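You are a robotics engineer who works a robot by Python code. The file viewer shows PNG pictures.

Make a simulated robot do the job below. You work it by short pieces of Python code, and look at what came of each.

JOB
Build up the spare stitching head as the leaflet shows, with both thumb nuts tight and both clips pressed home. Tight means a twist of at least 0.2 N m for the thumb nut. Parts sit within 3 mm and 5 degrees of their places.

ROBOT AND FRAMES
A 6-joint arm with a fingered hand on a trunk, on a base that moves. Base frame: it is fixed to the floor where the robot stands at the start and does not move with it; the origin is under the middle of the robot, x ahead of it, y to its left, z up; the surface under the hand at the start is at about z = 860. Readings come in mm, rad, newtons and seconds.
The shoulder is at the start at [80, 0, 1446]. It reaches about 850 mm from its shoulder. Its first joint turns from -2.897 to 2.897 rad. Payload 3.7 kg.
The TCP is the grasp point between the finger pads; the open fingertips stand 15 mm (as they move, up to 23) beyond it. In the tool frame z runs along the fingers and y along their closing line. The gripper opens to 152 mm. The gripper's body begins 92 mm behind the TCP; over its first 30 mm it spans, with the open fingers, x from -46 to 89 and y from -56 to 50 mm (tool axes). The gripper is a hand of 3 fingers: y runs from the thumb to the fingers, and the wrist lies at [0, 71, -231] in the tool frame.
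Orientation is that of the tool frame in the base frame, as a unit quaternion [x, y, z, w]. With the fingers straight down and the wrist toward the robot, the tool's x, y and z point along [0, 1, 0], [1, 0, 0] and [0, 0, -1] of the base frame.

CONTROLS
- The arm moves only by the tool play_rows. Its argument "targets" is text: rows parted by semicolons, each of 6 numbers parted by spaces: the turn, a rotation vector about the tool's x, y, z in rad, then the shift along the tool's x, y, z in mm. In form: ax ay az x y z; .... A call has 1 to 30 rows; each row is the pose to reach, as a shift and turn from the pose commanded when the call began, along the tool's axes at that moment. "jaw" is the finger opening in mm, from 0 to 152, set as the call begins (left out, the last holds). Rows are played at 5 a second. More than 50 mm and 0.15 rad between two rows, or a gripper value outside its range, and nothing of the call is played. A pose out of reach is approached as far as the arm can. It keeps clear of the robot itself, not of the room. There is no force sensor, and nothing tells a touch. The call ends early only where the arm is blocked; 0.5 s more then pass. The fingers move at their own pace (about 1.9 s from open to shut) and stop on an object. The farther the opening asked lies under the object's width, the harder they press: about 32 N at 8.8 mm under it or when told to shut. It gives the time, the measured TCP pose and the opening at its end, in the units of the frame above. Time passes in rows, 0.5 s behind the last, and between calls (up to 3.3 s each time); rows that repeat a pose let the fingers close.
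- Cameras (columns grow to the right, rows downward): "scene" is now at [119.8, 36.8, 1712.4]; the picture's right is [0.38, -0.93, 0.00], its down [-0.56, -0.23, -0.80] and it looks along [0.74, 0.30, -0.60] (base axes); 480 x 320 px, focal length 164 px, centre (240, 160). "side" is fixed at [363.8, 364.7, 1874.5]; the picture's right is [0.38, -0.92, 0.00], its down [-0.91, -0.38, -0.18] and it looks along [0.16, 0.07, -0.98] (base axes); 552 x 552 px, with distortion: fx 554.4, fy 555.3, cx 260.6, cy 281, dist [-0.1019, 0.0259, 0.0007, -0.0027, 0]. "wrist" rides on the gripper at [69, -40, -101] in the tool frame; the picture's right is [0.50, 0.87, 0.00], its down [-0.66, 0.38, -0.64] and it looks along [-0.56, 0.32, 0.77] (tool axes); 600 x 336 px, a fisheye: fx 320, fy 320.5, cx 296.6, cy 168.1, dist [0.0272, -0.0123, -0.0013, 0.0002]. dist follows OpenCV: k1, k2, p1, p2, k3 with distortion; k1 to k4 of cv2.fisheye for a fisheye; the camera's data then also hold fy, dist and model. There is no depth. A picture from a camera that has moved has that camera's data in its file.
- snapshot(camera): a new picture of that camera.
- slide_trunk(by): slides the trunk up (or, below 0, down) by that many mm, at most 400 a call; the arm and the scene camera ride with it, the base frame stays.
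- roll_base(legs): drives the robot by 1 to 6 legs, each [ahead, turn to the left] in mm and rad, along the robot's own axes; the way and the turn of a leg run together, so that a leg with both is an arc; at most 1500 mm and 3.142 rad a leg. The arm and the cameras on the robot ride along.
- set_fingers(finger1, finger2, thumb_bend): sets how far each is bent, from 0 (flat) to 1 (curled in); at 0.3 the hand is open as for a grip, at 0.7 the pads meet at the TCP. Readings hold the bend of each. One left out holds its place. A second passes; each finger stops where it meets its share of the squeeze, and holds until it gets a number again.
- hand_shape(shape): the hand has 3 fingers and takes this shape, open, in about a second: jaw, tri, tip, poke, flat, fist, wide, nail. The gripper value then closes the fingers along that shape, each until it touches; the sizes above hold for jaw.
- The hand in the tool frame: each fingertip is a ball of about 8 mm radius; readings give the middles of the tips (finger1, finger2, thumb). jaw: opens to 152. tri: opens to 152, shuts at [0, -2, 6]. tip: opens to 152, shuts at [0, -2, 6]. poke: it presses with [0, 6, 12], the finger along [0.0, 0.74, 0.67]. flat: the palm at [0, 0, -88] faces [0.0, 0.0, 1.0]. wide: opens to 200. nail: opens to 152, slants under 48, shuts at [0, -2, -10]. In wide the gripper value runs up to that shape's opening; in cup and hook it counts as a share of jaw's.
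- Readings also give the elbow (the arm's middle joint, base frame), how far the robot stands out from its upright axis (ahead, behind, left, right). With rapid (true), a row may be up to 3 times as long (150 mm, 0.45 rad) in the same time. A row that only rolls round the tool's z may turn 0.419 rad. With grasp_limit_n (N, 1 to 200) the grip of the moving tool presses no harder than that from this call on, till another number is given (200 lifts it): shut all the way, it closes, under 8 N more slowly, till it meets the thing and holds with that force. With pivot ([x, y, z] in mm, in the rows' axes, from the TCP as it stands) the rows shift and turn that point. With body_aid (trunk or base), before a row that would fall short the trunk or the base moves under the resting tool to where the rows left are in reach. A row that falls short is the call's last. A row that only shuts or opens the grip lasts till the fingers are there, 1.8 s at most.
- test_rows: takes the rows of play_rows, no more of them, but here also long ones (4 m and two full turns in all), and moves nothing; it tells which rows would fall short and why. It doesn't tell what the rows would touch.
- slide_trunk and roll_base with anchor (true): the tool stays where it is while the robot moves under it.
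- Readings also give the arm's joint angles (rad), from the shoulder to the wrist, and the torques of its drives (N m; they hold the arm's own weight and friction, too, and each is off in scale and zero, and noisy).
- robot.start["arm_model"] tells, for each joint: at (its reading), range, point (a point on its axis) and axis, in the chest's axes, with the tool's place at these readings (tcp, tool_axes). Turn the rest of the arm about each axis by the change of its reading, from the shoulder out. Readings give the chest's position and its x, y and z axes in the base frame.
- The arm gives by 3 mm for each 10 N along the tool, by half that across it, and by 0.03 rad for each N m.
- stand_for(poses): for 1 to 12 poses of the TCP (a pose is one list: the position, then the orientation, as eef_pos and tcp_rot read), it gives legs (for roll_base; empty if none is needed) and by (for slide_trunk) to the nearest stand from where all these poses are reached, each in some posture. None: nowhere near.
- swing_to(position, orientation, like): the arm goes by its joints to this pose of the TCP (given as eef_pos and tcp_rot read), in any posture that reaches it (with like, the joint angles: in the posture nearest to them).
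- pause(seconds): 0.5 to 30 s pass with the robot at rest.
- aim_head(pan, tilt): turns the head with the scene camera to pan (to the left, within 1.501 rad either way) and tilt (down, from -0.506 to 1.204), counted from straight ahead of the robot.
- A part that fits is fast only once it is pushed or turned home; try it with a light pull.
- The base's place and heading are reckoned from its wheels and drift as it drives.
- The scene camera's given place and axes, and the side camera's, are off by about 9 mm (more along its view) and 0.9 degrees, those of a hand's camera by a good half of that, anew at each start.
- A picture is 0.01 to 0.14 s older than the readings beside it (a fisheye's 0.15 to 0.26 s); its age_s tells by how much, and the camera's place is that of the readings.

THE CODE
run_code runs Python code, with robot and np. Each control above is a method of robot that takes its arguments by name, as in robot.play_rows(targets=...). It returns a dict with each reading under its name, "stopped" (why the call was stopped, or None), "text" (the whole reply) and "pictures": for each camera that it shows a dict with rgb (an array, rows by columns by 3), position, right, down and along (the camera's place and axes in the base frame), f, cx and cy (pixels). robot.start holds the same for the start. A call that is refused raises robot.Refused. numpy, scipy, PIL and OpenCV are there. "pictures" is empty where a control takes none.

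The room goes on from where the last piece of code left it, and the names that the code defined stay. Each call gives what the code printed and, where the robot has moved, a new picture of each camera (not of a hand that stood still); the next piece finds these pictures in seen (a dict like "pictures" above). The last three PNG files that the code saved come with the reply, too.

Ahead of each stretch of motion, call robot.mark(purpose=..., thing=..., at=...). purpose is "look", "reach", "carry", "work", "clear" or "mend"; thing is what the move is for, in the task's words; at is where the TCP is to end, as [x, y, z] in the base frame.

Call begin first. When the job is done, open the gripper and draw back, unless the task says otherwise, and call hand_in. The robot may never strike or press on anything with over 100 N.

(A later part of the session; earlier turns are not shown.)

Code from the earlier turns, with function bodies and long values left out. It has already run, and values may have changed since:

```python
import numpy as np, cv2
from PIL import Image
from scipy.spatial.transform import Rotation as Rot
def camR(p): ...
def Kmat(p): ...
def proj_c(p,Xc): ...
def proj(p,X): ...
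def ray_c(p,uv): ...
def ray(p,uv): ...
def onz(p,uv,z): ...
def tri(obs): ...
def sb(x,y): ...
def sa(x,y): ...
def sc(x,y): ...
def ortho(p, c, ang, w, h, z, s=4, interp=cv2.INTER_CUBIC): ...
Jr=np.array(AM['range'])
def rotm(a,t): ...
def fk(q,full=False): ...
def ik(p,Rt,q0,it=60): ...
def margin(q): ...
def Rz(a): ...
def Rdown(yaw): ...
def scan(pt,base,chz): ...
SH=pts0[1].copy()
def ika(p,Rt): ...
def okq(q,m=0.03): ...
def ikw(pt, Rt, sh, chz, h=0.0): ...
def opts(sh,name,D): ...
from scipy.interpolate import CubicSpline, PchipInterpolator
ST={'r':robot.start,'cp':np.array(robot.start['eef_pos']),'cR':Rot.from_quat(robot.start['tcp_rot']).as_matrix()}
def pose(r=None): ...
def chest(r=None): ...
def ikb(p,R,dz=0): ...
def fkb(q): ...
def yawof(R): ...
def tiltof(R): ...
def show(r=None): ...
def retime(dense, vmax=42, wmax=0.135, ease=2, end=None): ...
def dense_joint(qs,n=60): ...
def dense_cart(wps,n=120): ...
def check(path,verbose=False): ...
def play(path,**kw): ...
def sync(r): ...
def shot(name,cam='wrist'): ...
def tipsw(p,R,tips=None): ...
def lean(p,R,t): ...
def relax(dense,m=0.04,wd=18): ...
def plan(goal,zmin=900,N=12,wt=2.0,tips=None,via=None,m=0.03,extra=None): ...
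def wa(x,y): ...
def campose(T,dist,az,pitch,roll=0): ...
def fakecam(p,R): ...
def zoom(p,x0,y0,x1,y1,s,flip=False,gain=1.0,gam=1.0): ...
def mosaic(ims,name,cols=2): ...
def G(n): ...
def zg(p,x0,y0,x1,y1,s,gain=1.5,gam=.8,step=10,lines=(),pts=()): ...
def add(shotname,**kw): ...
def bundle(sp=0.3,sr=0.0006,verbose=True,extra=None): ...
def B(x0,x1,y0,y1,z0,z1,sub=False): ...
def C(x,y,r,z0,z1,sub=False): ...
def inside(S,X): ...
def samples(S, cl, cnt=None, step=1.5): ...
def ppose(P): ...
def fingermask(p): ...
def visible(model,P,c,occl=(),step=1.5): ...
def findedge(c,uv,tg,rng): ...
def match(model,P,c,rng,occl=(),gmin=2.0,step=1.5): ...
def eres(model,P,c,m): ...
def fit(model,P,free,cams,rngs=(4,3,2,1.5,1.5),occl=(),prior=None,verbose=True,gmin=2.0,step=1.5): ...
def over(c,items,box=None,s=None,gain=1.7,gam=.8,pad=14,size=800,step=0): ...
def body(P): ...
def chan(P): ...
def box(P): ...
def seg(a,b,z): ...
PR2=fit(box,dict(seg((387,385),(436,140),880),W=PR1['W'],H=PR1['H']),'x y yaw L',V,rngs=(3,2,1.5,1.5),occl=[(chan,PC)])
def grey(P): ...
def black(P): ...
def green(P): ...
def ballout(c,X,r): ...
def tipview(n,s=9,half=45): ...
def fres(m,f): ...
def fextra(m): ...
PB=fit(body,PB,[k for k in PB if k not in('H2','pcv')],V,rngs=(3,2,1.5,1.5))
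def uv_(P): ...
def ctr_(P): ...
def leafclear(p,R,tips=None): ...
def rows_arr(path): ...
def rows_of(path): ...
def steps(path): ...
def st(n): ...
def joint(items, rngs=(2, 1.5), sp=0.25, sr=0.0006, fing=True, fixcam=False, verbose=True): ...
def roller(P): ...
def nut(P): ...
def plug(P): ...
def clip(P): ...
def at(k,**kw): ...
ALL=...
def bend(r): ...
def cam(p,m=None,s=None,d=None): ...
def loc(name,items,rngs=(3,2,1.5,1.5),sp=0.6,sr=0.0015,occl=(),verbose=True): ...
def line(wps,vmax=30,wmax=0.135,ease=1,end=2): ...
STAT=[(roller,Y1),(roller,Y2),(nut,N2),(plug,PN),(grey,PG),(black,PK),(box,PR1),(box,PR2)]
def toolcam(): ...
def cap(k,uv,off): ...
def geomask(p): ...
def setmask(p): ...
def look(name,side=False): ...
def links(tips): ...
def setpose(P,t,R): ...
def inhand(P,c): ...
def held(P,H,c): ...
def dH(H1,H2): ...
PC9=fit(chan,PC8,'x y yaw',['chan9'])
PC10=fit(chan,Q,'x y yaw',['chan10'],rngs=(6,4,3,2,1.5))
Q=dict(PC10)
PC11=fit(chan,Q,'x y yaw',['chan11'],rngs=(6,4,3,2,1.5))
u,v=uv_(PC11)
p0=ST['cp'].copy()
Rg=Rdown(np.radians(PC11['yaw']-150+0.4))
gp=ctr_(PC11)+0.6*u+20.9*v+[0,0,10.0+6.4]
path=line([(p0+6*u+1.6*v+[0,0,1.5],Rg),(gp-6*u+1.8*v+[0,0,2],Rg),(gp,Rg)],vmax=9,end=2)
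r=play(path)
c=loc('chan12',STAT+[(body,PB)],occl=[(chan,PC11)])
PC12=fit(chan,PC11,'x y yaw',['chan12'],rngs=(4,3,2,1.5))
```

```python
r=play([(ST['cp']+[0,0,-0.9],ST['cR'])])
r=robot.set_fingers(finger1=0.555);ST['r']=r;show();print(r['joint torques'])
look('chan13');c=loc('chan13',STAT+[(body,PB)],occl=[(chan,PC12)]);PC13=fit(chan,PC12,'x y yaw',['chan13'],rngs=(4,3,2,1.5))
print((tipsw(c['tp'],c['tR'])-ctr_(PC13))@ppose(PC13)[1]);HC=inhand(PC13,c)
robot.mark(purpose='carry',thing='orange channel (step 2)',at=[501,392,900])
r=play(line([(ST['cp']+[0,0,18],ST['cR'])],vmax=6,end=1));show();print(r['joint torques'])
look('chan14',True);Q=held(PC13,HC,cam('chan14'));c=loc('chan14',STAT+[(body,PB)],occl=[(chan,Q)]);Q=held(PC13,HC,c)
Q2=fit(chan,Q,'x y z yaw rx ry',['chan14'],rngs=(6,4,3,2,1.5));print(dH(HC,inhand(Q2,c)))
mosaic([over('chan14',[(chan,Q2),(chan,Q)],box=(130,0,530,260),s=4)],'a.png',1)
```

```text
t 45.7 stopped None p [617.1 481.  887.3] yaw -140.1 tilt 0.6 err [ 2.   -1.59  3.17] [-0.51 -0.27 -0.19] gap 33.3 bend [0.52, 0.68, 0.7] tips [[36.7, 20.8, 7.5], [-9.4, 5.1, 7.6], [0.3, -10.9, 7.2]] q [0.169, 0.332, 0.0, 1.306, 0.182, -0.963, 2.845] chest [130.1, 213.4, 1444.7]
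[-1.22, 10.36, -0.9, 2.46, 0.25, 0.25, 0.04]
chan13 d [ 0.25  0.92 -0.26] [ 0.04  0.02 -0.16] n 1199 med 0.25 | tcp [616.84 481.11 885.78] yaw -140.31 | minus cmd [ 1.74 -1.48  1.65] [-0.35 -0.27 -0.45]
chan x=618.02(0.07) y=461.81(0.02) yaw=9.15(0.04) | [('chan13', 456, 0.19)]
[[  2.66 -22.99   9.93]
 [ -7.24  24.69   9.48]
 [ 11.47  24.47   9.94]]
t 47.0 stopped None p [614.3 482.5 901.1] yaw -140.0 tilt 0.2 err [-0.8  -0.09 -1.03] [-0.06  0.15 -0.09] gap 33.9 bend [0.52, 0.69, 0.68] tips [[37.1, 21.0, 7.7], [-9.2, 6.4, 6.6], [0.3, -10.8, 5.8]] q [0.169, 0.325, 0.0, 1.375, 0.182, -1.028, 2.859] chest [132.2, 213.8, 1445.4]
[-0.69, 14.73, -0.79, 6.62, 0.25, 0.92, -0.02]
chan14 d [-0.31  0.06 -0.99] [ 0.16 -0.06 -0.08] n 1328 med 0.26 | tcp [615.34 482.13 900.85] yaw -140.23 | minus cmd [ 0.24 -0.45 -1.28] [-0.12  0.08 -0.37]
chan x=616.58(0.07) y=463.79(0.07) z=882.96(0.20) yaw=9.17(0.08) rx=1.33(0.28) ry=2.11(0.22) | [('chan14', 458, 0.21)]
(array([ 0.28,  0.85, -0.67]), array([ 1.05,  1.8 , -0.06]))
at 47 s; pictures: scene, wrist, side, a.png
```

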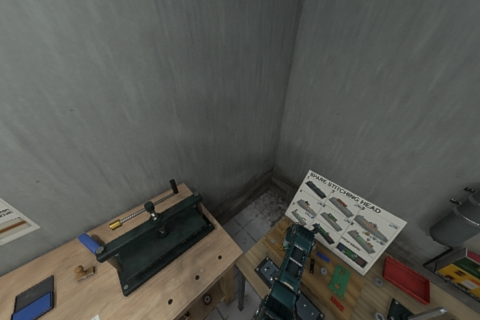

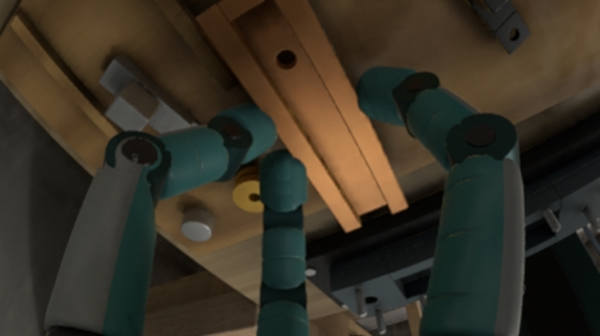

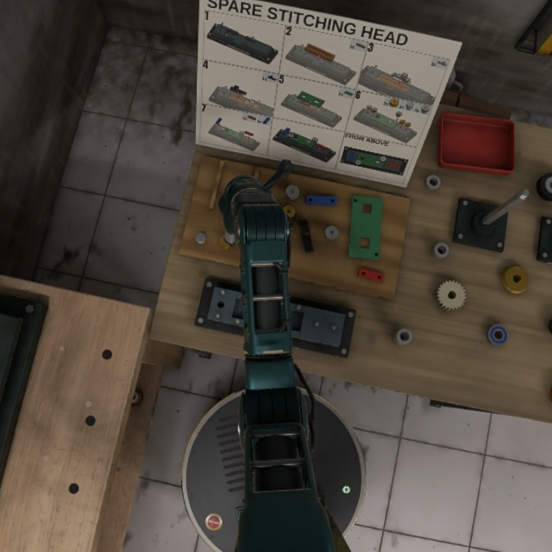

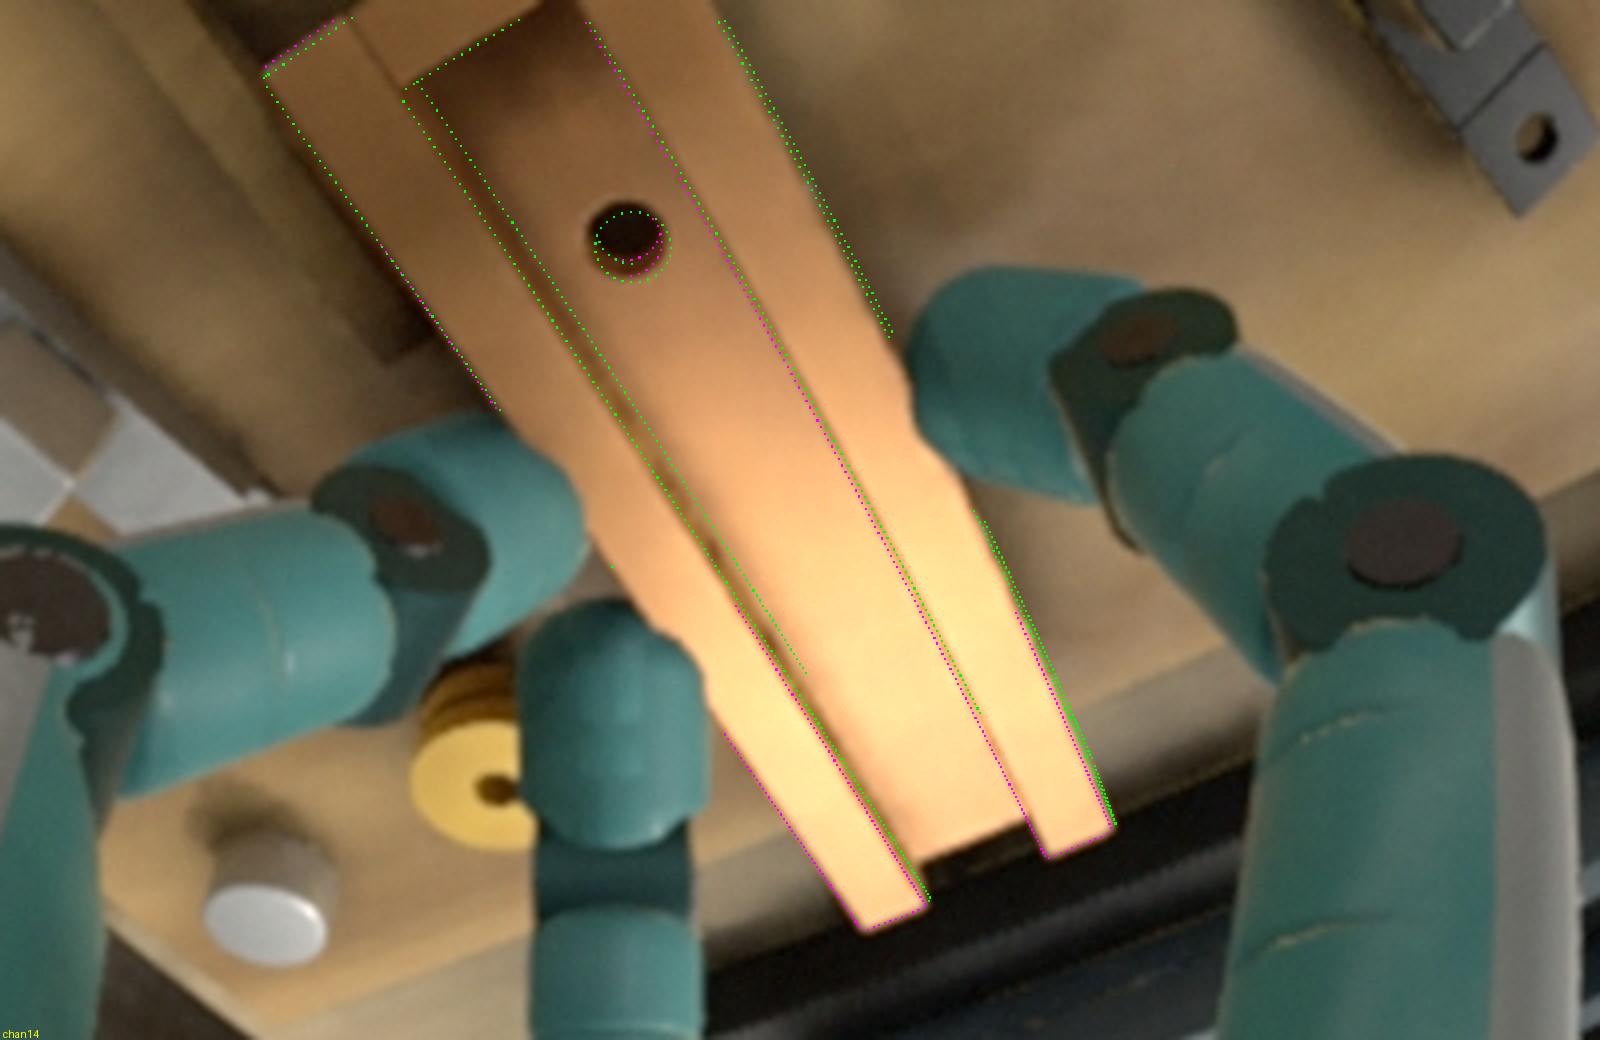

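```python
H14=inhand(Q2,c)
r=robot.pause(seconds=2);ST['r']=r;show()
look('chan15');c=loc('chan15',STAT+[(body,PB)],occl=[(chan,Q2)]);Q3=fit(chan,held(PC13,H14,c),'x y z yaw rx ry',['chan15'],rngs=(4,3,2,1.5));print(dH(H14,inhand(Q3,c)))
a=np.asarray(G('chan14')['rgb']).astype(float);b=np.asarray(G('chan15')['rgb']).astype(float);b*=a.mean()/b.mean()
mosaic([np.array(Image.fromarray((128+4*(b-a)).clip(0,255).astype(np.uint8)).resize((1500,840)))],'a.png',1)
```

```text
t 49.0 stopped None p [614.3 482.4 901.2] yaw -140.0 tilt 0.2 err [-0.8  -0.19 -0.93] [-0.06  0.15 -0.09] gap 33.9 bend [0.52, 0.68, 0.68] tips [[37.1, 21.0, 7.7], [-10.8, 6.2, 6.3], [0.3, -10.8, 5.8]] q [0.169, 0.325, 0.0, 1.375, 0.182, -1.028, 2.857] chest [132.0, 213.8, 1445.4]
chan15 d [-0.35  0.02 -1.24] [ 0.15 -0.   -0.09] n 1323 med 0.25 | tcp [615.31 482.06 900.58] yaw -140.23 | minus cmd [ 0.21 -0.52 -1.55] [-0.14  0.12 -0.36]
chan x=617.04(0.13) y=463.32(0.07) z=881.83(0.22) yaw=9.04(0.07) rx=-0.24(0.28) ry=-0.55(0.21) | [('chan15', 459, 0.19)]
(array([ 0.46, -0.49, -0.83]), array([-1.56, -2.69, -0.13]))
at 49 s; pictures: scene, wrist, side, a.png
```

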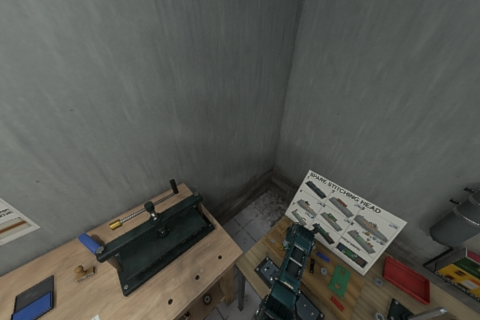

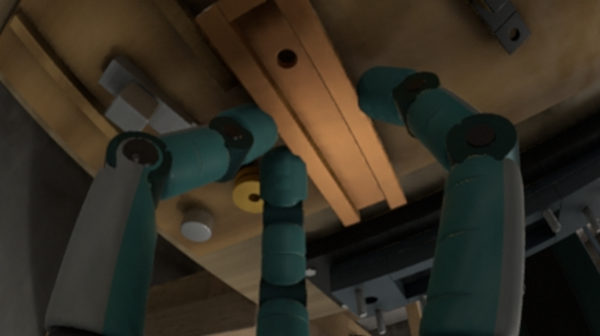

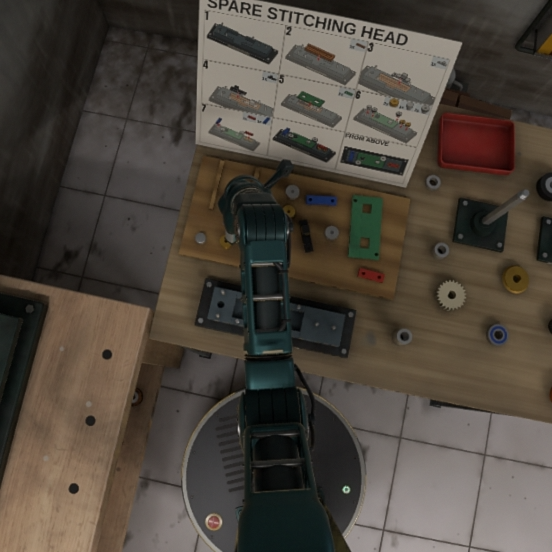

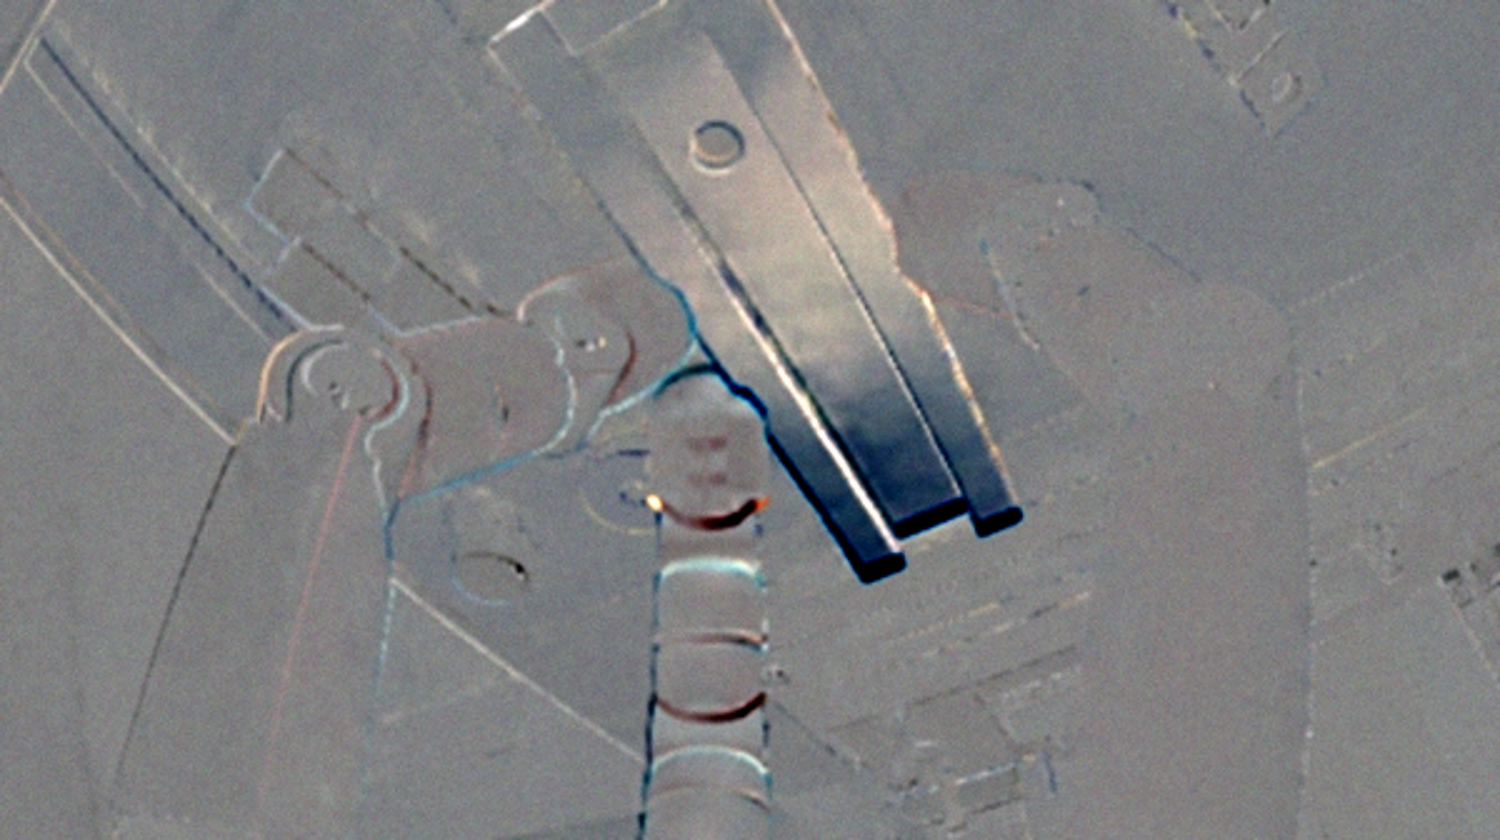

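```python
H15=inhand(Q3,c)
r=robot.pause(seconds=3);ST['r']=r;show()
look('chan16');c=loc('chan16',STAT+[(body,PB)],occl=[(chan,Q3)]);Q4=fit(chan,held(PC13,H15,c),'x y z yaw rx ry',['chan16'],rngs=(4,3,2,1.5));print(dH(H15,inhand(Q4,c)))
def diffim(n1,n2,name='a.png'):
    a=np.asarray(G(n1)['rgb']).astype(float);b=np.asarray(G(n2)['rgb']).astype(float);b*=a.mean()/b.mean()
    mosaic([np.array(Image.fromarray((128+4*(b-a)).clip(0,255).astype(np.uint8)).resize((1500,840)))],name,1)
diffim('chan15','chan16')
print((tipsw(c['tp'],c['tR'])-ctr_(Q4))@ppose(Q4)[1])
```

```text
t 52.0 stopped None p [614.3 482.4 901.1] yaw -140.0 tilt 0.2 err [-0.8  -0.19 -1.03] [-0.06  0.15 -0.09] gap 33.9 bend [0.52, 0.68, 0.68] tips [[37.1, 21.0, 7.7], [-10.8, 6.2, 6.3], [0.3, -10.8, 5.8]] q [0.169, 0.325, 0.0, 1.375, 0.182, -1.028, 2.857] chest [132.0, 213.8, 1445.4]
chan16 d [-0.37  0.05 -1.31] [ 0.14  0.01 -0.09] n 1312 med 0.24 | tcp [615.29 482.09 900.51] yaw -140.22 | minus cmd [ 0.19 -0.5  -1.62] [-0.14  0.13 -0.36]
chan x=616.96(0.14) y=463.33(0.07) z=881.78(0.23) yaw=9.02(0.07) rx=-0.29(0.28) ry=-0.60(0.21) | [('chan16', 458, 0.18)]
(array([-0.05, -0.01,  0.02]), array([-0.04, -0.07, -0.03]))
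[[  2.32 -23.9   10.98]
 [ -9.45  24.82  12.67]
 [ 10.84  23.98  12.9 ]]
at 52 s; pictures: scene, wrist, side, a.png
```

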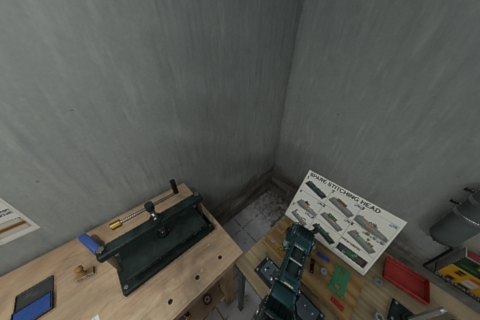

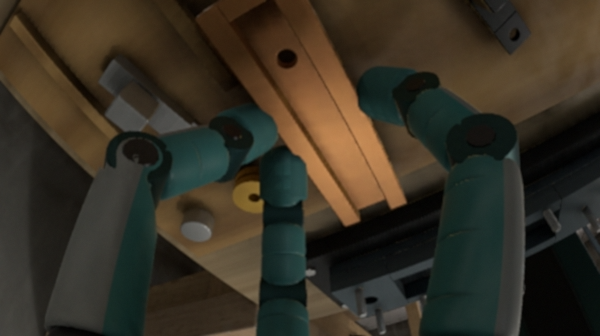

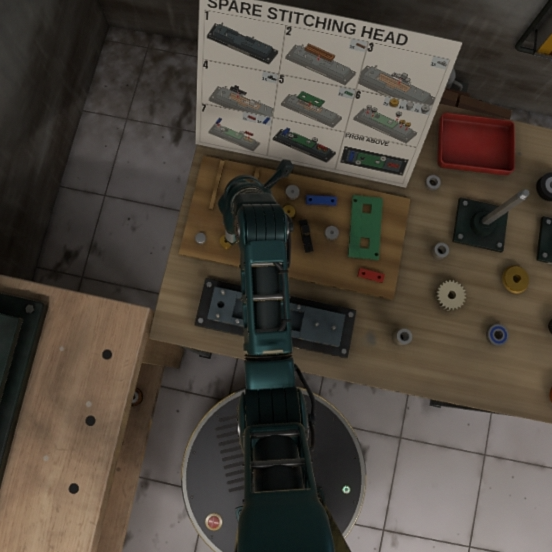

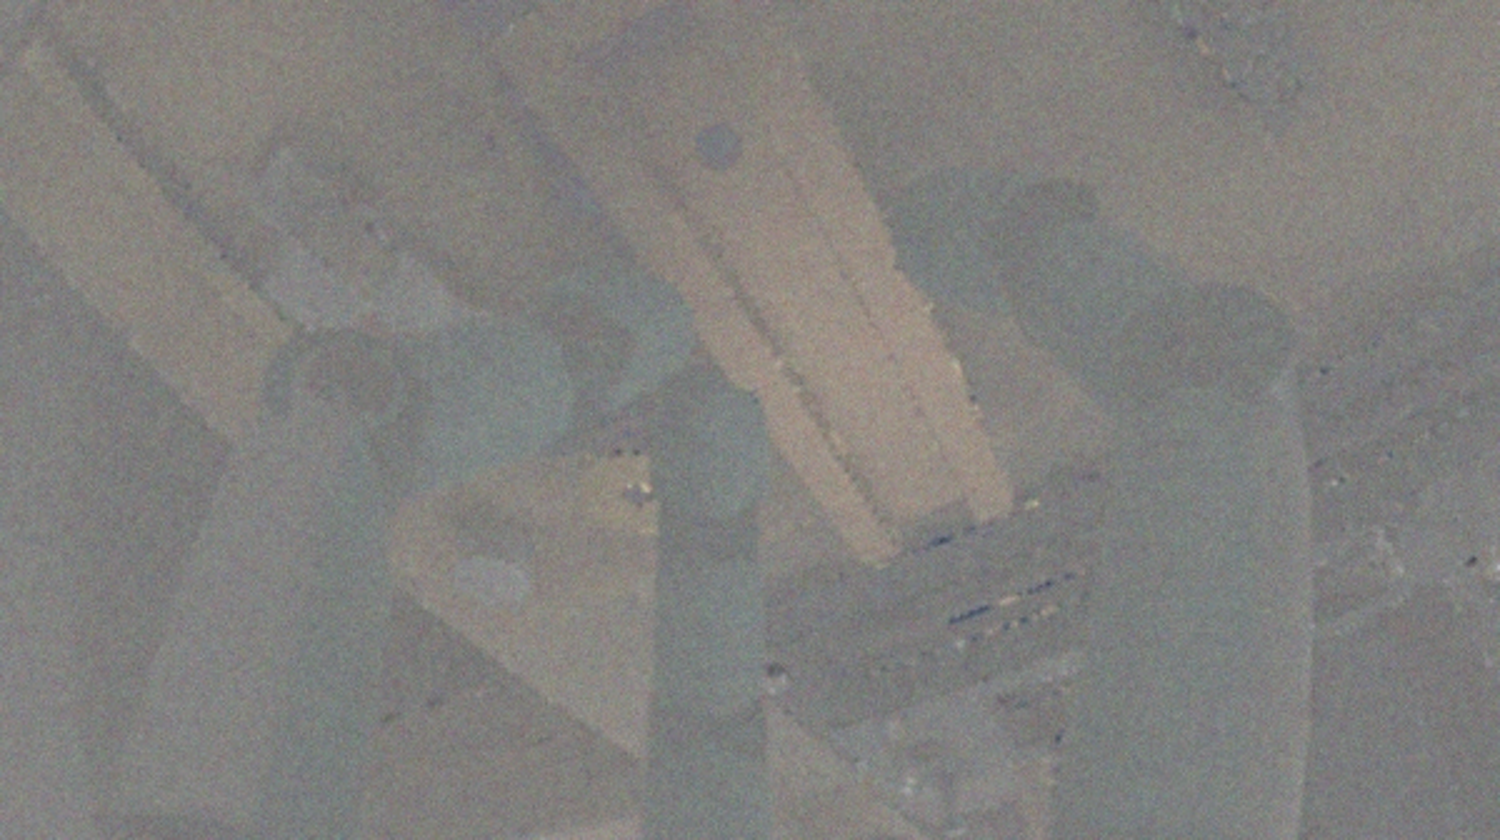

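```python
HC=inhand(Q4,c)
def toolfor(H,t,R): Rt=R@H[1].T;return np.array(t,float)-Rt@H[0],Rt
def bodypt(u_,v_,z_): t,R=ppose(PB);return t+R@np.array([u_,v_,z_],float)
RB=ppose(PB)[1]
goal=toolfor(HC,bodypt(0,0,27),RB);print(goal[0],yawof(goal[1]),tiltof(goal[1]),ikb(*goal))
Jr_true=Jr.copy();Jr[3,0]=0.40
def chanlow(F):
    cs=np.array([[a,b,0] for a in(-62,62) for b in(-17.5,17.5)])@HC[1].T+HC[0]
    low=np.array([(f[0]+cs@f[1].T)[:,2].min() for f in F]);need=np.interp(np.arange(len(F))/(len(F)-1),[0,0.08,0.7,1],[880,905,922,922])
    return np.maximum(need-low,0)/2
# first straight up, then the turn
ST0=dict(ST);up=(ST['cp']+[0,0,14],ST['cR']);ST['cp']=up[0]
d=plan(goal,zmin=880,wt=14,N=18,extra=chanlow,m=0.04);ST.update(ST0)
d=[(ST['cp']+[0,0,t],ST['cR']) for t in np.linspace(0,14,8)[:-1]]+d
Jr[:]=Jr_true
pathA=retime(d,vmax=16,wmax=0.135,ease=2);print(len(pathA),check(pathA,True))
```

```text
[498.73 390.32 942.13] 131.26298057020355 0.7729497504542804 [ 0.01  0.06  0.    1.89 -0.7  -1.8  -1.89]
[615.1  482.59 907.39] yaw -140 tilt 0 [ 0.17  0.32  0.    1.4   0.18 -1.05  2.86] m 0.14
[614.57 482.85 916.5 ] yaw -139 tilt 0 [ 0.17  0.32  0.    1.44  0.19 -1.09  2.85] m 0.16
[609.9  485.16 919.84] yaw -131 tilt 0 [ 0.18  0.32  0.    1.45  0.28 -1.13  2.7 ] m 0.30
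[605.23 487.3  923.02] yaw -124 tilt 0 [ 0.19  0.33  0.    1.46  0.37 -1.19  2.56] m 0.45
[600.5  489.16 925.67] yaw -116 tilt 0 [ 0.2   0.33  0.    1.46  0.44 -1.25  2.42] m 0.58
[595.61 490.51 927.43] yaw -109 tilt 1 [ 0.21  0.33  0.    1.46  0.51 -1.31  2.29] m 0.70
[590.83 491.2  929.22] yaw -101 tilt 1 [ 0.22  0.33  0.    1.46  0.57 -1.37  2.16] m 0.64
[586.62 490.94 930.55] yaw -93 tilt 2 [ 0.23  0.34  0.    1.46  0.62 -1.44  2.04] m 0.57
[584.39 489.88 931.69] yaw -86 tilt 3 [ 0.24  0.34  0.    1.45  0.67 -1.51  1.92] m 0.50
[586.74 488.83 935.71] yaw -78 tilt 5 [ 0.25  0.36  0.    1.44  0.69 -1.58  1.8 ] m 0.43
[593.13 488.35 940.01] yaw -71 tilt 7 [ 0.25  0.37  0.    1.44  0.7  -1.63  1.67] m 0.38
[600.57 488.22 941.5 ] yaw -64 tilt 11 [ 0.26  0.38  0.    1.43  0.69 -1.67  1.54] m 0.34
[607.77 488.53 941.71] yaw -58 tilt 14 [ 0.25  0.38  0.    1.43  0.67 -1.69  1.41] m 0.31
[614.51 489.12 941.8 ] yaw -52 tilt 18 [ 0.25  0.38  0.    1.42  0.64 -1.72  1.29] m 0.29
[620.93 489.66 942.23] yaw -46 tilt 21 [ 0.24  0.38  0.    1.43  0.6  -1.74  1.16] m 0.27
[626.87 489.98 943.24] yaw -40 tilt 24 [ 0.24  0.38  0.    1.43  0.56 -1.75  1.04] m 0.25
[632.3  490.12 944.77] yaw -34 tilt 28 [ 0.23  0.38  0.    1.44  0.51 -1.77  0.91] m 0.24
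[637.17 490.18 946.78] yaw -28 tilt 31 [ 0.22  0.37  0.    1.45  0.45 -1.79  0.79] m 0.22
[641.48 490.24 949.19] yaw -21 tilt 34 [ 0.22  0.37  0.    1.46  0.4  -1.8   0.66] m 0.21
[645.24 490.29 951.89] yaw -14 tilt 36 [ 0.21  0.36  0.    1.48  0.33 -1.81  0.54] m 0.19
[648.5  490.25 954.78] yaw -6 tilt 38 [ 0.2   0.36  0.    1.49  0.27 -1.83  0.41] m 0.18
[651.3  490.04 957.76] yaw 2 tilt 40 [ 0.2   0.36  0.    1.5   0.2  -1.84  0.29] m 0.17
[653.61 489.6  960.71] yaw 11 tilt 41 [ 0.19  0.36  0.    1.51  0.14 -1.84  0.16] m 0.16
[655.34 488.88 963.51] yaw 21 tilt 41 [ 0.18  0.36  0.    1.52  0.07 -1.85  0.04] m 0.16
[656.25 487.75 965.94] yaw 31 tilt 41 [ 0.17  0.36  0.    1.52 -0.01 -1.86 -0.09] m 0.15
[656.4  486.22 967.92] yaw 41 tilt 41 [ 0.17  0.36  0.    1.53 -0.08 -1.86 -0.21] m 0.15
[655.79 484.28 969.43] yaw 50 tilt 40 [ 0.16  0.37  0.    1.53 -0.15 -1.87 -0.34] m 0.14
[654.4  481.99 970.42] yaw 59 tilt 38 [ 0.15  0.37  0.    1.54 -0.22 -1.87 -0.47] m 0.14
[652.22 479.36 970.87] yaw 67 tilt 36 [ 0.14  0.37  0.    1.54 -0.29 -1.87 -0.59] m 0.14
[649.24 476.34 970.81] yaw 74 tilt 34 [ 0.13  0.38  0.    1.53 -0.36 -1.86 -0.72] m 0.14
[645.48 472.86 970.3 ] yaw 81 tilt 31 [ 0.11  0.38  0.    1.53 -0.43 -1.86 -0.84] m 0.15
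[640.9  468.83 969.38] yaw 87 tilt 28 [ 0.1   0.39  0.    1.52 -0.49 -1.85 -0.97] m 0.15
[635.36 464.22 967.97] yaw 92 tilt 24 [ 0.09  0.39  0.    1.52 -0.55 -1.85 -1.09] m 0.16
[628.58 459.01 965.87] yaw 98 tilt 20 [ 0.07  0.39  0.    1.51 -0.61 -1.83 -1.21] m 0.17
[619.96 453.08 962.63] yaw 104 tilt 16 [ 0.06  0.38  0.    1.51 -0.66 -1.82 -1.33] m 0.19
[609.09 446.31 958.13] yaw 109 tilt 12 [ 0.04  0.37  0.    1.52 -0.7  -1.81 -1.44] m 0.20
[596.32 438.82 952.98] yaw 114 tilt 9 [ 0.03  0.35  0.    1.53 -0.73 -1.79 -1.55] m 0.21
[583.14 431.51 948.34] yaw 118 tilt 6 [ 0.02  0.32  0.    1.55 -0.75 -1.79 -1.63] m 0.22
[569.57 424.39 944.65] yaw 121 tilt 4 [ 0.01  0.28  0.    1.59 -0.75 -1.79 -1.69] m 0.22
[555.65 417.37 942.32] yaw 123 tilt 3 [ 0.01  0.24  0.    1.64 -0.75 -1.79 -1.73] m 0.22
[541.53 410.44 941.29] yaw 125 tilt 2 [ 0.01  0.2   0.    1.7  -0.74 -1.79 -1.78] m 0.21
[527.3  403.65 941.29] yaw 127 tilt 1 [ 0.01  0.15  0.    1.77 -0.73 -1.8  -1.82] m 0.21
[513.02 396.98 941.79] yaw 129 tilt 1 [ 0.01  0.11  0.    1.84 -0.72 -1.8  -1.86] m 0.21
[503.48 392.56 942.06] yaw 131 tilt 1 [ 0.01  0.08  0.    1.88 -0.71 -1.8  -1.88] m 0.21
[498.73 390.32 942.13] yaw 131 tilt 1 [ 0.01  0.06  0.    1.89 -0.7  -1.8  -1.89] m 0.21
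45 0.14021336631227044
at 52 s; pictures: none, as the robot has not moved
```

```python
c_,Rc_=chest();SHW=c_+Rc_@SH;print(SHW)
def at_(az,d,z): return np.array([SHW[0]+d*np.cos(np.radians(az)),SHW[1]+d*np.sin(np.radians(az)),z])
for z in (934,922):
  print(z)
  for Y in range(-140,135,15):
    ok=[]
    for d_ in range(320,520,2):
        q=ikb(at_(25,d_,z),Rdown(np.radians(Y)),33)
        if q is not None and margin(q)>0.025 and q[3]>0.4: ok.append(d_)
    print('  ',Y,(ok[0],ok[-1]) if ok else None,end=';')
```

```text
[ 196.98  260.29 1445.5 ]
934
   -140 (320, 518);   -125 (320, 518);   -110 (320, 518);   -95 (320, 518);   -80 (320, 518);   -65 (320, 512);   -50 (356, 494);   -35 (420, 478);   -20 (442, 464);   -5 (446, 454);   10 (446, 448);   25 (446, 446);   40 (446, 448);   55 (448, 454);   70 (442, 464);   85 (420, 478);   100 (356, 494);   115 (320, 512);   130 (320, 518);922
   -140 (320, 518);   -125 (320, 518);   -110 (320, 518);   -95 (320, 518);   -80 (320, 518);   -65 (320, 504);   -50 (326, 486);   -35 (402, 470);   -20 (430, 456);   -5 (436, 446);   10 (436, 440);   25 (436, 438);   40 (436, 440);   55 (436, 446);   70 (430, 456);   85 (402, 470);   100 (326, 486);   115 (320, 504);   130 (320, 518);
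at 52 s; pictures: none, as the robot has not moved
```

```python
def trunk(by):
    c0=np.array(ST['r']['chest position']);r=robot.slide_trunk(by=by);ST['r']=r;ST['cp']=ST['cp']+[0,0,by];return r
r=trunk(33);show();print(r['trunk travel left (down, up)'])
c_,Rc_=chest();SHW=c_+Rc_@SH
p0=ST['cp'];d0=np.hypot(*(p0-SHW)[:2]);az0=np.degrees(np.arctan2(*(p0-SHW)[1::-1]));Y0=yawof(ST['cR'])
d1=np.hypot(*(goal[0]-SHW)[:2]);az1=np.degrees(np.arctan2(*(goal[0]-SHW)[1::-1]));Y1_=yawof(goal[1]);print(d0,az0,d1,az1)
fd=PchipInterpolator([Y0,-40,25,60,85,105,Y1_],[d0,462,462,462,450,400,d1]);fl=PchipInterpolator([Y0,-60,-10,25,60,105,Y1_],[0,0,4,4.5,4,0,0]);fz=PchipInterpolator([Y0,-60,60,110,Y1_],[p0[2],934,934,943,goal[0][2]])
Rfix=Rot.from_matrix(Rdown(np.radians(Y1_)).T@goal[1]).as_rotvec();Rfix0=Rot.from_matrix(Rdown(np.radians(Y0)).T@ST['cR']).as_rotvec()
d=[]
for s in np.linspace(0,1,200):
    Y=Y0+(Y1_-Y0)*s;p=at_(az0+(az1-az0)*s,float(fd(Y)),float(fz(Y)));d.append((p,lean(p,Rdown(np.radians(Y))@Rot.from_rotvec(Rfix*s+Rfix0*(1-s)).as_matrix(),np.radians(float(fl(Y))))))
pathA=retime(d,vmax=18,wmax=0.135,ease=2);print(len(pathA),check(pathA,True))
```

```text
t 53.0 stopped None p [614.2 483.6 933.8] yaw -140.0 tilt 0.2 err [-0.9   1.01 -1.33] [-0.21  0.1  -0.09] gap 33.9 bend [0.52, 0.68, 0.68] tips [[37.1, 21.0, 7.7], [-10.8, 6.2, 6.3], [0.3, -10.8, 5.8]] q [0.169, 0.328, 0.0, 1.372, 0.182, -1.026, 2.857] chest [132.3, 213.2, 1478.4]
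[-839.0, 1.0]
473.5535129701929 28.0789411686473 328.5344093323934 23.428969308205563
[614.86 482.05 935.08] yaw -137 tilt 0 [ 0.18  0.32  0.    1.38  0.22 -1.04  2.8 ] m 0.21
[614.38 480.99 934.98] yaw -132 tilt 0 [ 0.19  0.33  0.    1.38  0.29 -1.06  2.68] m 0.32
[613.68 479.42 934.83] yaw -125 tilt 0 [ 0.22  0.34  0.    1.36  0.39 -1.11  2.51] m 0.49
[613.03 477.88 934.68] yaw -117 tilt 0 [ 0.24  0.35  0.    1.34  0.47 -1.17  2.36] m 0.64
[612.43 476.37 934.54] yaw -110 tilt 0 [ 0.25  0.37  0.    1.31  0.54 -1.23  2.21] m 0.78
[611.9 474.9 934.4] yaw -102 tilt 0 [ 0.27  0.39  0.    1.27  0.6  -1.3   2.08] m 0.71
[611.43 473.47 934.28] yaw -95 tilt 0 [ 0.28  0.42  0.    1.23  0.64 -1.37  1.95] m 0.64
[611.05 472.09 934.18] yaw -87 tilt 0 [ 0.29  0.44  0.    1.18  0.67 -1.44  1.82] m 0.57
[610.76 470.76 934.1 ] yaw -79 tilt 0 [ 0.3   0.47  0.    1.13  0.69 -1.51  1.7 ] m 0.50
[610.58 469.49 934.04] yaw -72 tilt 0 [ 0.3   0.51  0.    1.07  0.7  -1.58  1.58] m 0.43
[610.51 468.29 934.01] yaw -64 tilt 0 [ 0.3   0.54  0.    1.01  0.69 -1.64  1.46] m 0.36
[610.57 467.15 934.  ] yaw -57 tilt 0 [ 0.3   0.58  0.    0.95  0.67 -1.7   1.34] m 0.31
[610.77 466.08 934.  ] yaw -49 tilt 0 [ 0.3   0.61  0.    0.89  0.65 -1.75  1.22] m 0.25
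[611.12 465.09 934.  ] yaw -42 tilt 1 [ 0.29  0.64  0.    0.84  0.61 -1.8   1.1 ] m 0.21
[611.57 464.16 934.  ] yaw -34 tilt 2 [ 0.29  0.66  0.    0.8   0.57 -1.84  0.97] m 0.17
[612.03 463.23 934.  ] yaw -27 tilt 3 [ 0.28  0.68  0.    0.77  0.51 -1.88  0.85] m 0.13
[612.49 462.3  934.  ] yaw -19 tilt 4 [ 0.26  0.7   0.    0.73  0.45 -1.91  0.72] m 0.10
[612.94 461.36 934.  ] yaw -12 tilt 4 [ 0.25  0.72  0.    0.7   0.38 -1.93  0.6 ] m 0.08
[613.4  460.42 934.  ] yaw -4 tilt 4 [ 0.24  0.74  0.    0.65  0.31 -1.95  0.48] m 0.06
[613.85 459.48 934.  ] yaw 3 tilt 4 [ 0.22  0.76  0.    0.62  0.23 -1.96  0.35] m 0.05
[614.3  458.54 934.  ] yaw 11 tilt 5 [ 0.21  0.77  0.    0.59  0.15 -1.96  0.23] m 0.05
[614.75 457.6  934.  ] yaw 18 tilt 5 [ 0.19  0.78  0.    0.57  0.07 -1.96  0.11] m 0.04
[615.19 456.65 934.  ] yaw 26 tilt 5 [ 0.18  0.78  0.    0.57 -0.01 -1.97 -0.01] m 0.04
[615.64 455.71 934.  ] yaw 34 tilt 5 [ 0.16  0.77  0.    0.58 -0.09 -1.97 -0.13] m 0.04
[616.08 454.76 934.  ] yaw 41 tilt 5 [ 0.14  0.76  0.    0.61 -0.17 -1.96 -0.25] m 0.04
[616.52 453.82 934.  ] yaw 49 tilt 5 [ 0.13  0.75  0.    0.64 -0.25 -1.96 -0.37] m 0.05
[616.96 452.87 934.  ] yaw 56 tilt 5 [ 0.12  0.72  0.    0.68 -0.33 -1.95 -0.5 ] m 0.06
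[617.09 451.78 934.14] yaw 64 tilt 4 [ 0.1   0.7   0.    0.73 -0.4  -1.93 -0.62] m 0.07
[615.28 449.82 935.16] yaw 71 tilt 4 [ 0.09  0.67  0.    0.8  -0.47 -1.92 -0.75] m 0.08
[611.69 447.06 936.84] yaw 79 tilt 3 [ 0.08  0.63  0.    0.87 -0.53 -1.91 -0.89] m 0.09
[606.6  443.66 938.83] yaw 86 tilt 2 [ 0.07  0.58  0.    0.96 -0.59 -1.9  -1.03] m 0.11
[593.28 436.64 940.7 ] yaw 93 tilt 1 [ 0.06  0.5   0.    1.11 -0.64 -1.9  -1.18] m 0.11
[577.6  428.83 941.95] yaw 99 tilt 1 [ 0.05  0.42  0.    1.25 -0.67 -1.9  -1.31] m 0.11
[561.89 421.04 942.79] yaw 105 tilt 1 [ 0.04  0.35  0.    1.38 -0.69 -1.88 -1.42] m 0.13
[546.15 413.25 943.  ] yaw 112 tilt 1 [ 0.03  0.27  0.    1.5  -0.7  -1.84 -1.53] m 0.16
[530.38 405.53 942.91] yaw 119 tilt 1 [ 0.02  0.19  0.    1.6  -0.71 -1.8  -1.63] m 0.21
[514.57 397.89 942.64] yaw 125 tilt 1 [ 0.01  0.12  0.    1.7  -0.7  -1.75 -1.73] m 0.25
[504.01 392.83 942.33] yaw 129 tilt 1 [ 0.01  0.07  0.    1.76 -0.7  -1.72 -1.78] m 0.29
[498.73 390.32 942.13] yaw 131 tilt 1 [ 0.    0.05  0.    1.79 -0.69 -1.7  -1.81] m 0.30
39 0.04033350114501233
at 53 s; pictures: scene, wrist, side
```

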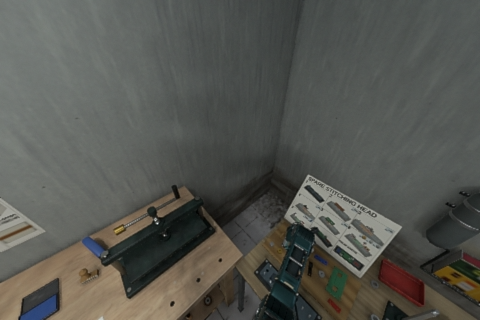

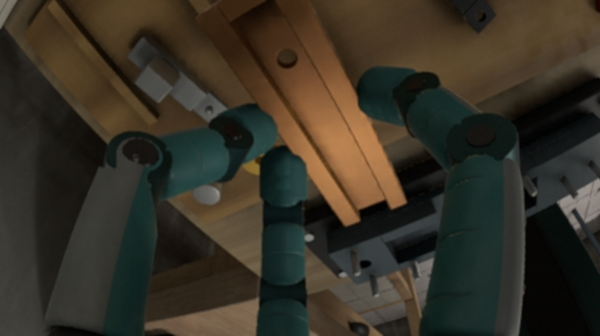

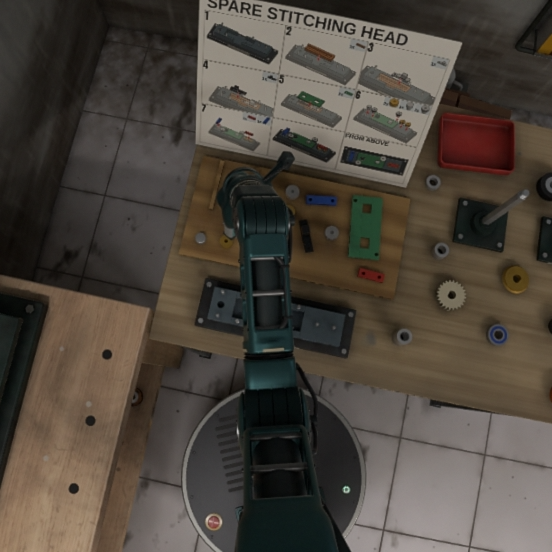

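```python
k=127
p1=retime(d[:k+1],vmax=18,wmax=0.138,ease=2,end=1);print(len(p1),steps(p1));t_=robot.test_rows(targets=rows_of(p1))['text'];print(t_[:200])
assert t_.startswith('every')
r=play(p1);show();look('turn1',True)
assert r['finger_gap']>31 and not r['stopped']
p2=retime(d[k:],vmax=18,wmax=0.138,ease=1,end=2);t_=robot.test_rows(targets=rows_of(p2))['text'];print(len(p2),t_[:200])
assert t_.startswith('every')
r=play(p2);show();look('ins1',True)
Q=held(PC13,HC,cam('ins1'));c=loc('ins1',[(body,PB)],occl=[(chan,Q)]);Q=fit(chan,held(PC13,HC,c),'x y z yaw rx ry',['ins1'],rngs=(4,3,2,1.5));print(dH(HC,inhand(Q,c)))
mosaic([over('ins1',[(chan,Q),(body,PB)],box=(0,0,600,336),s=2.8)],'a.png',1);mosaic([over('turn1',[(chan,held(PC13,HC,cam('turn1')))]+ALL[1:],box=(0,0,600,336),s=2.8)],'b.png',1)
```

```text
24 (np.float64(0.13461601809989662), np.float64(1.756921537825376))
every row is in reach
fingertips at the last pose, as now bent (base frame): [[614.0, 498.0, 927.0], [627.0, 451.0, 928.0], [607.0, 450.0, 927.0]]
t 58.3 stopped None p [617.  455.6 934.6] yaw 32.9 tilt 4.8 err [ 1.38 -0.15  0.6 ] [-0.04  0.07 -0.34] gap 33.9 bend [0.52, 0.68, 0.68] tips [[37.1, 21.0, 7.7], [-10.8, 6.2, 6.3], [0.3, -10.8, 5.8]] q [0.166, 0.787, 0.0, 0.559, -0.086, -1.957, -0.119] chest [131.9, 213.0, 1478.5]
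16 every row is in reach
fingertips at the last pose, as now bent (base frame): [[457.0, 382.0, 934.0], [502.0, 402.0, 935.0], [506.0, 382.0, 936.0]]
t 61.9 stopped None p [497.8 390.8 942.2] yaw 131.1 tilt 0.6 err [-0.93  0.48  0.07] [-0.2   0.12 -0.15] gap 33.8 bend [0.52, 0.68, 0.68] tips [[37.1, 21.0, 7.7], [-10.2, 5.3, 6.7], [0.3, -10.8, 5.8]] q [0.003, 0.051, 0.0, 1.785, -0.693, -1.709, -1.813] chest [131.6, 213.6, 1478.0]
ins1 d [ 1.03 -0.33 -0.6 ] [-0.   -0.05 -0.15] n 297 med 0.44 | tcp [499.23 389.58 942.17] yaw 130.92 | minus cmd [ 0.5  -0.73  0.04] [-0.07  0.14 -0.34]
chan x=480.15(0.09) y=388.00(0.10) z=922.45(0.20) yaw=-79.48(0.06) rx=0.23(0.37) ry=0.44(0.22) | [('ins1', 450, 0.2)]
(array([-0.33, -0.31, -0.95]), array([0.38, 0.48, 0.36]))
at 62 s; pictures: scene, wrist, side, a.png, b.png
```

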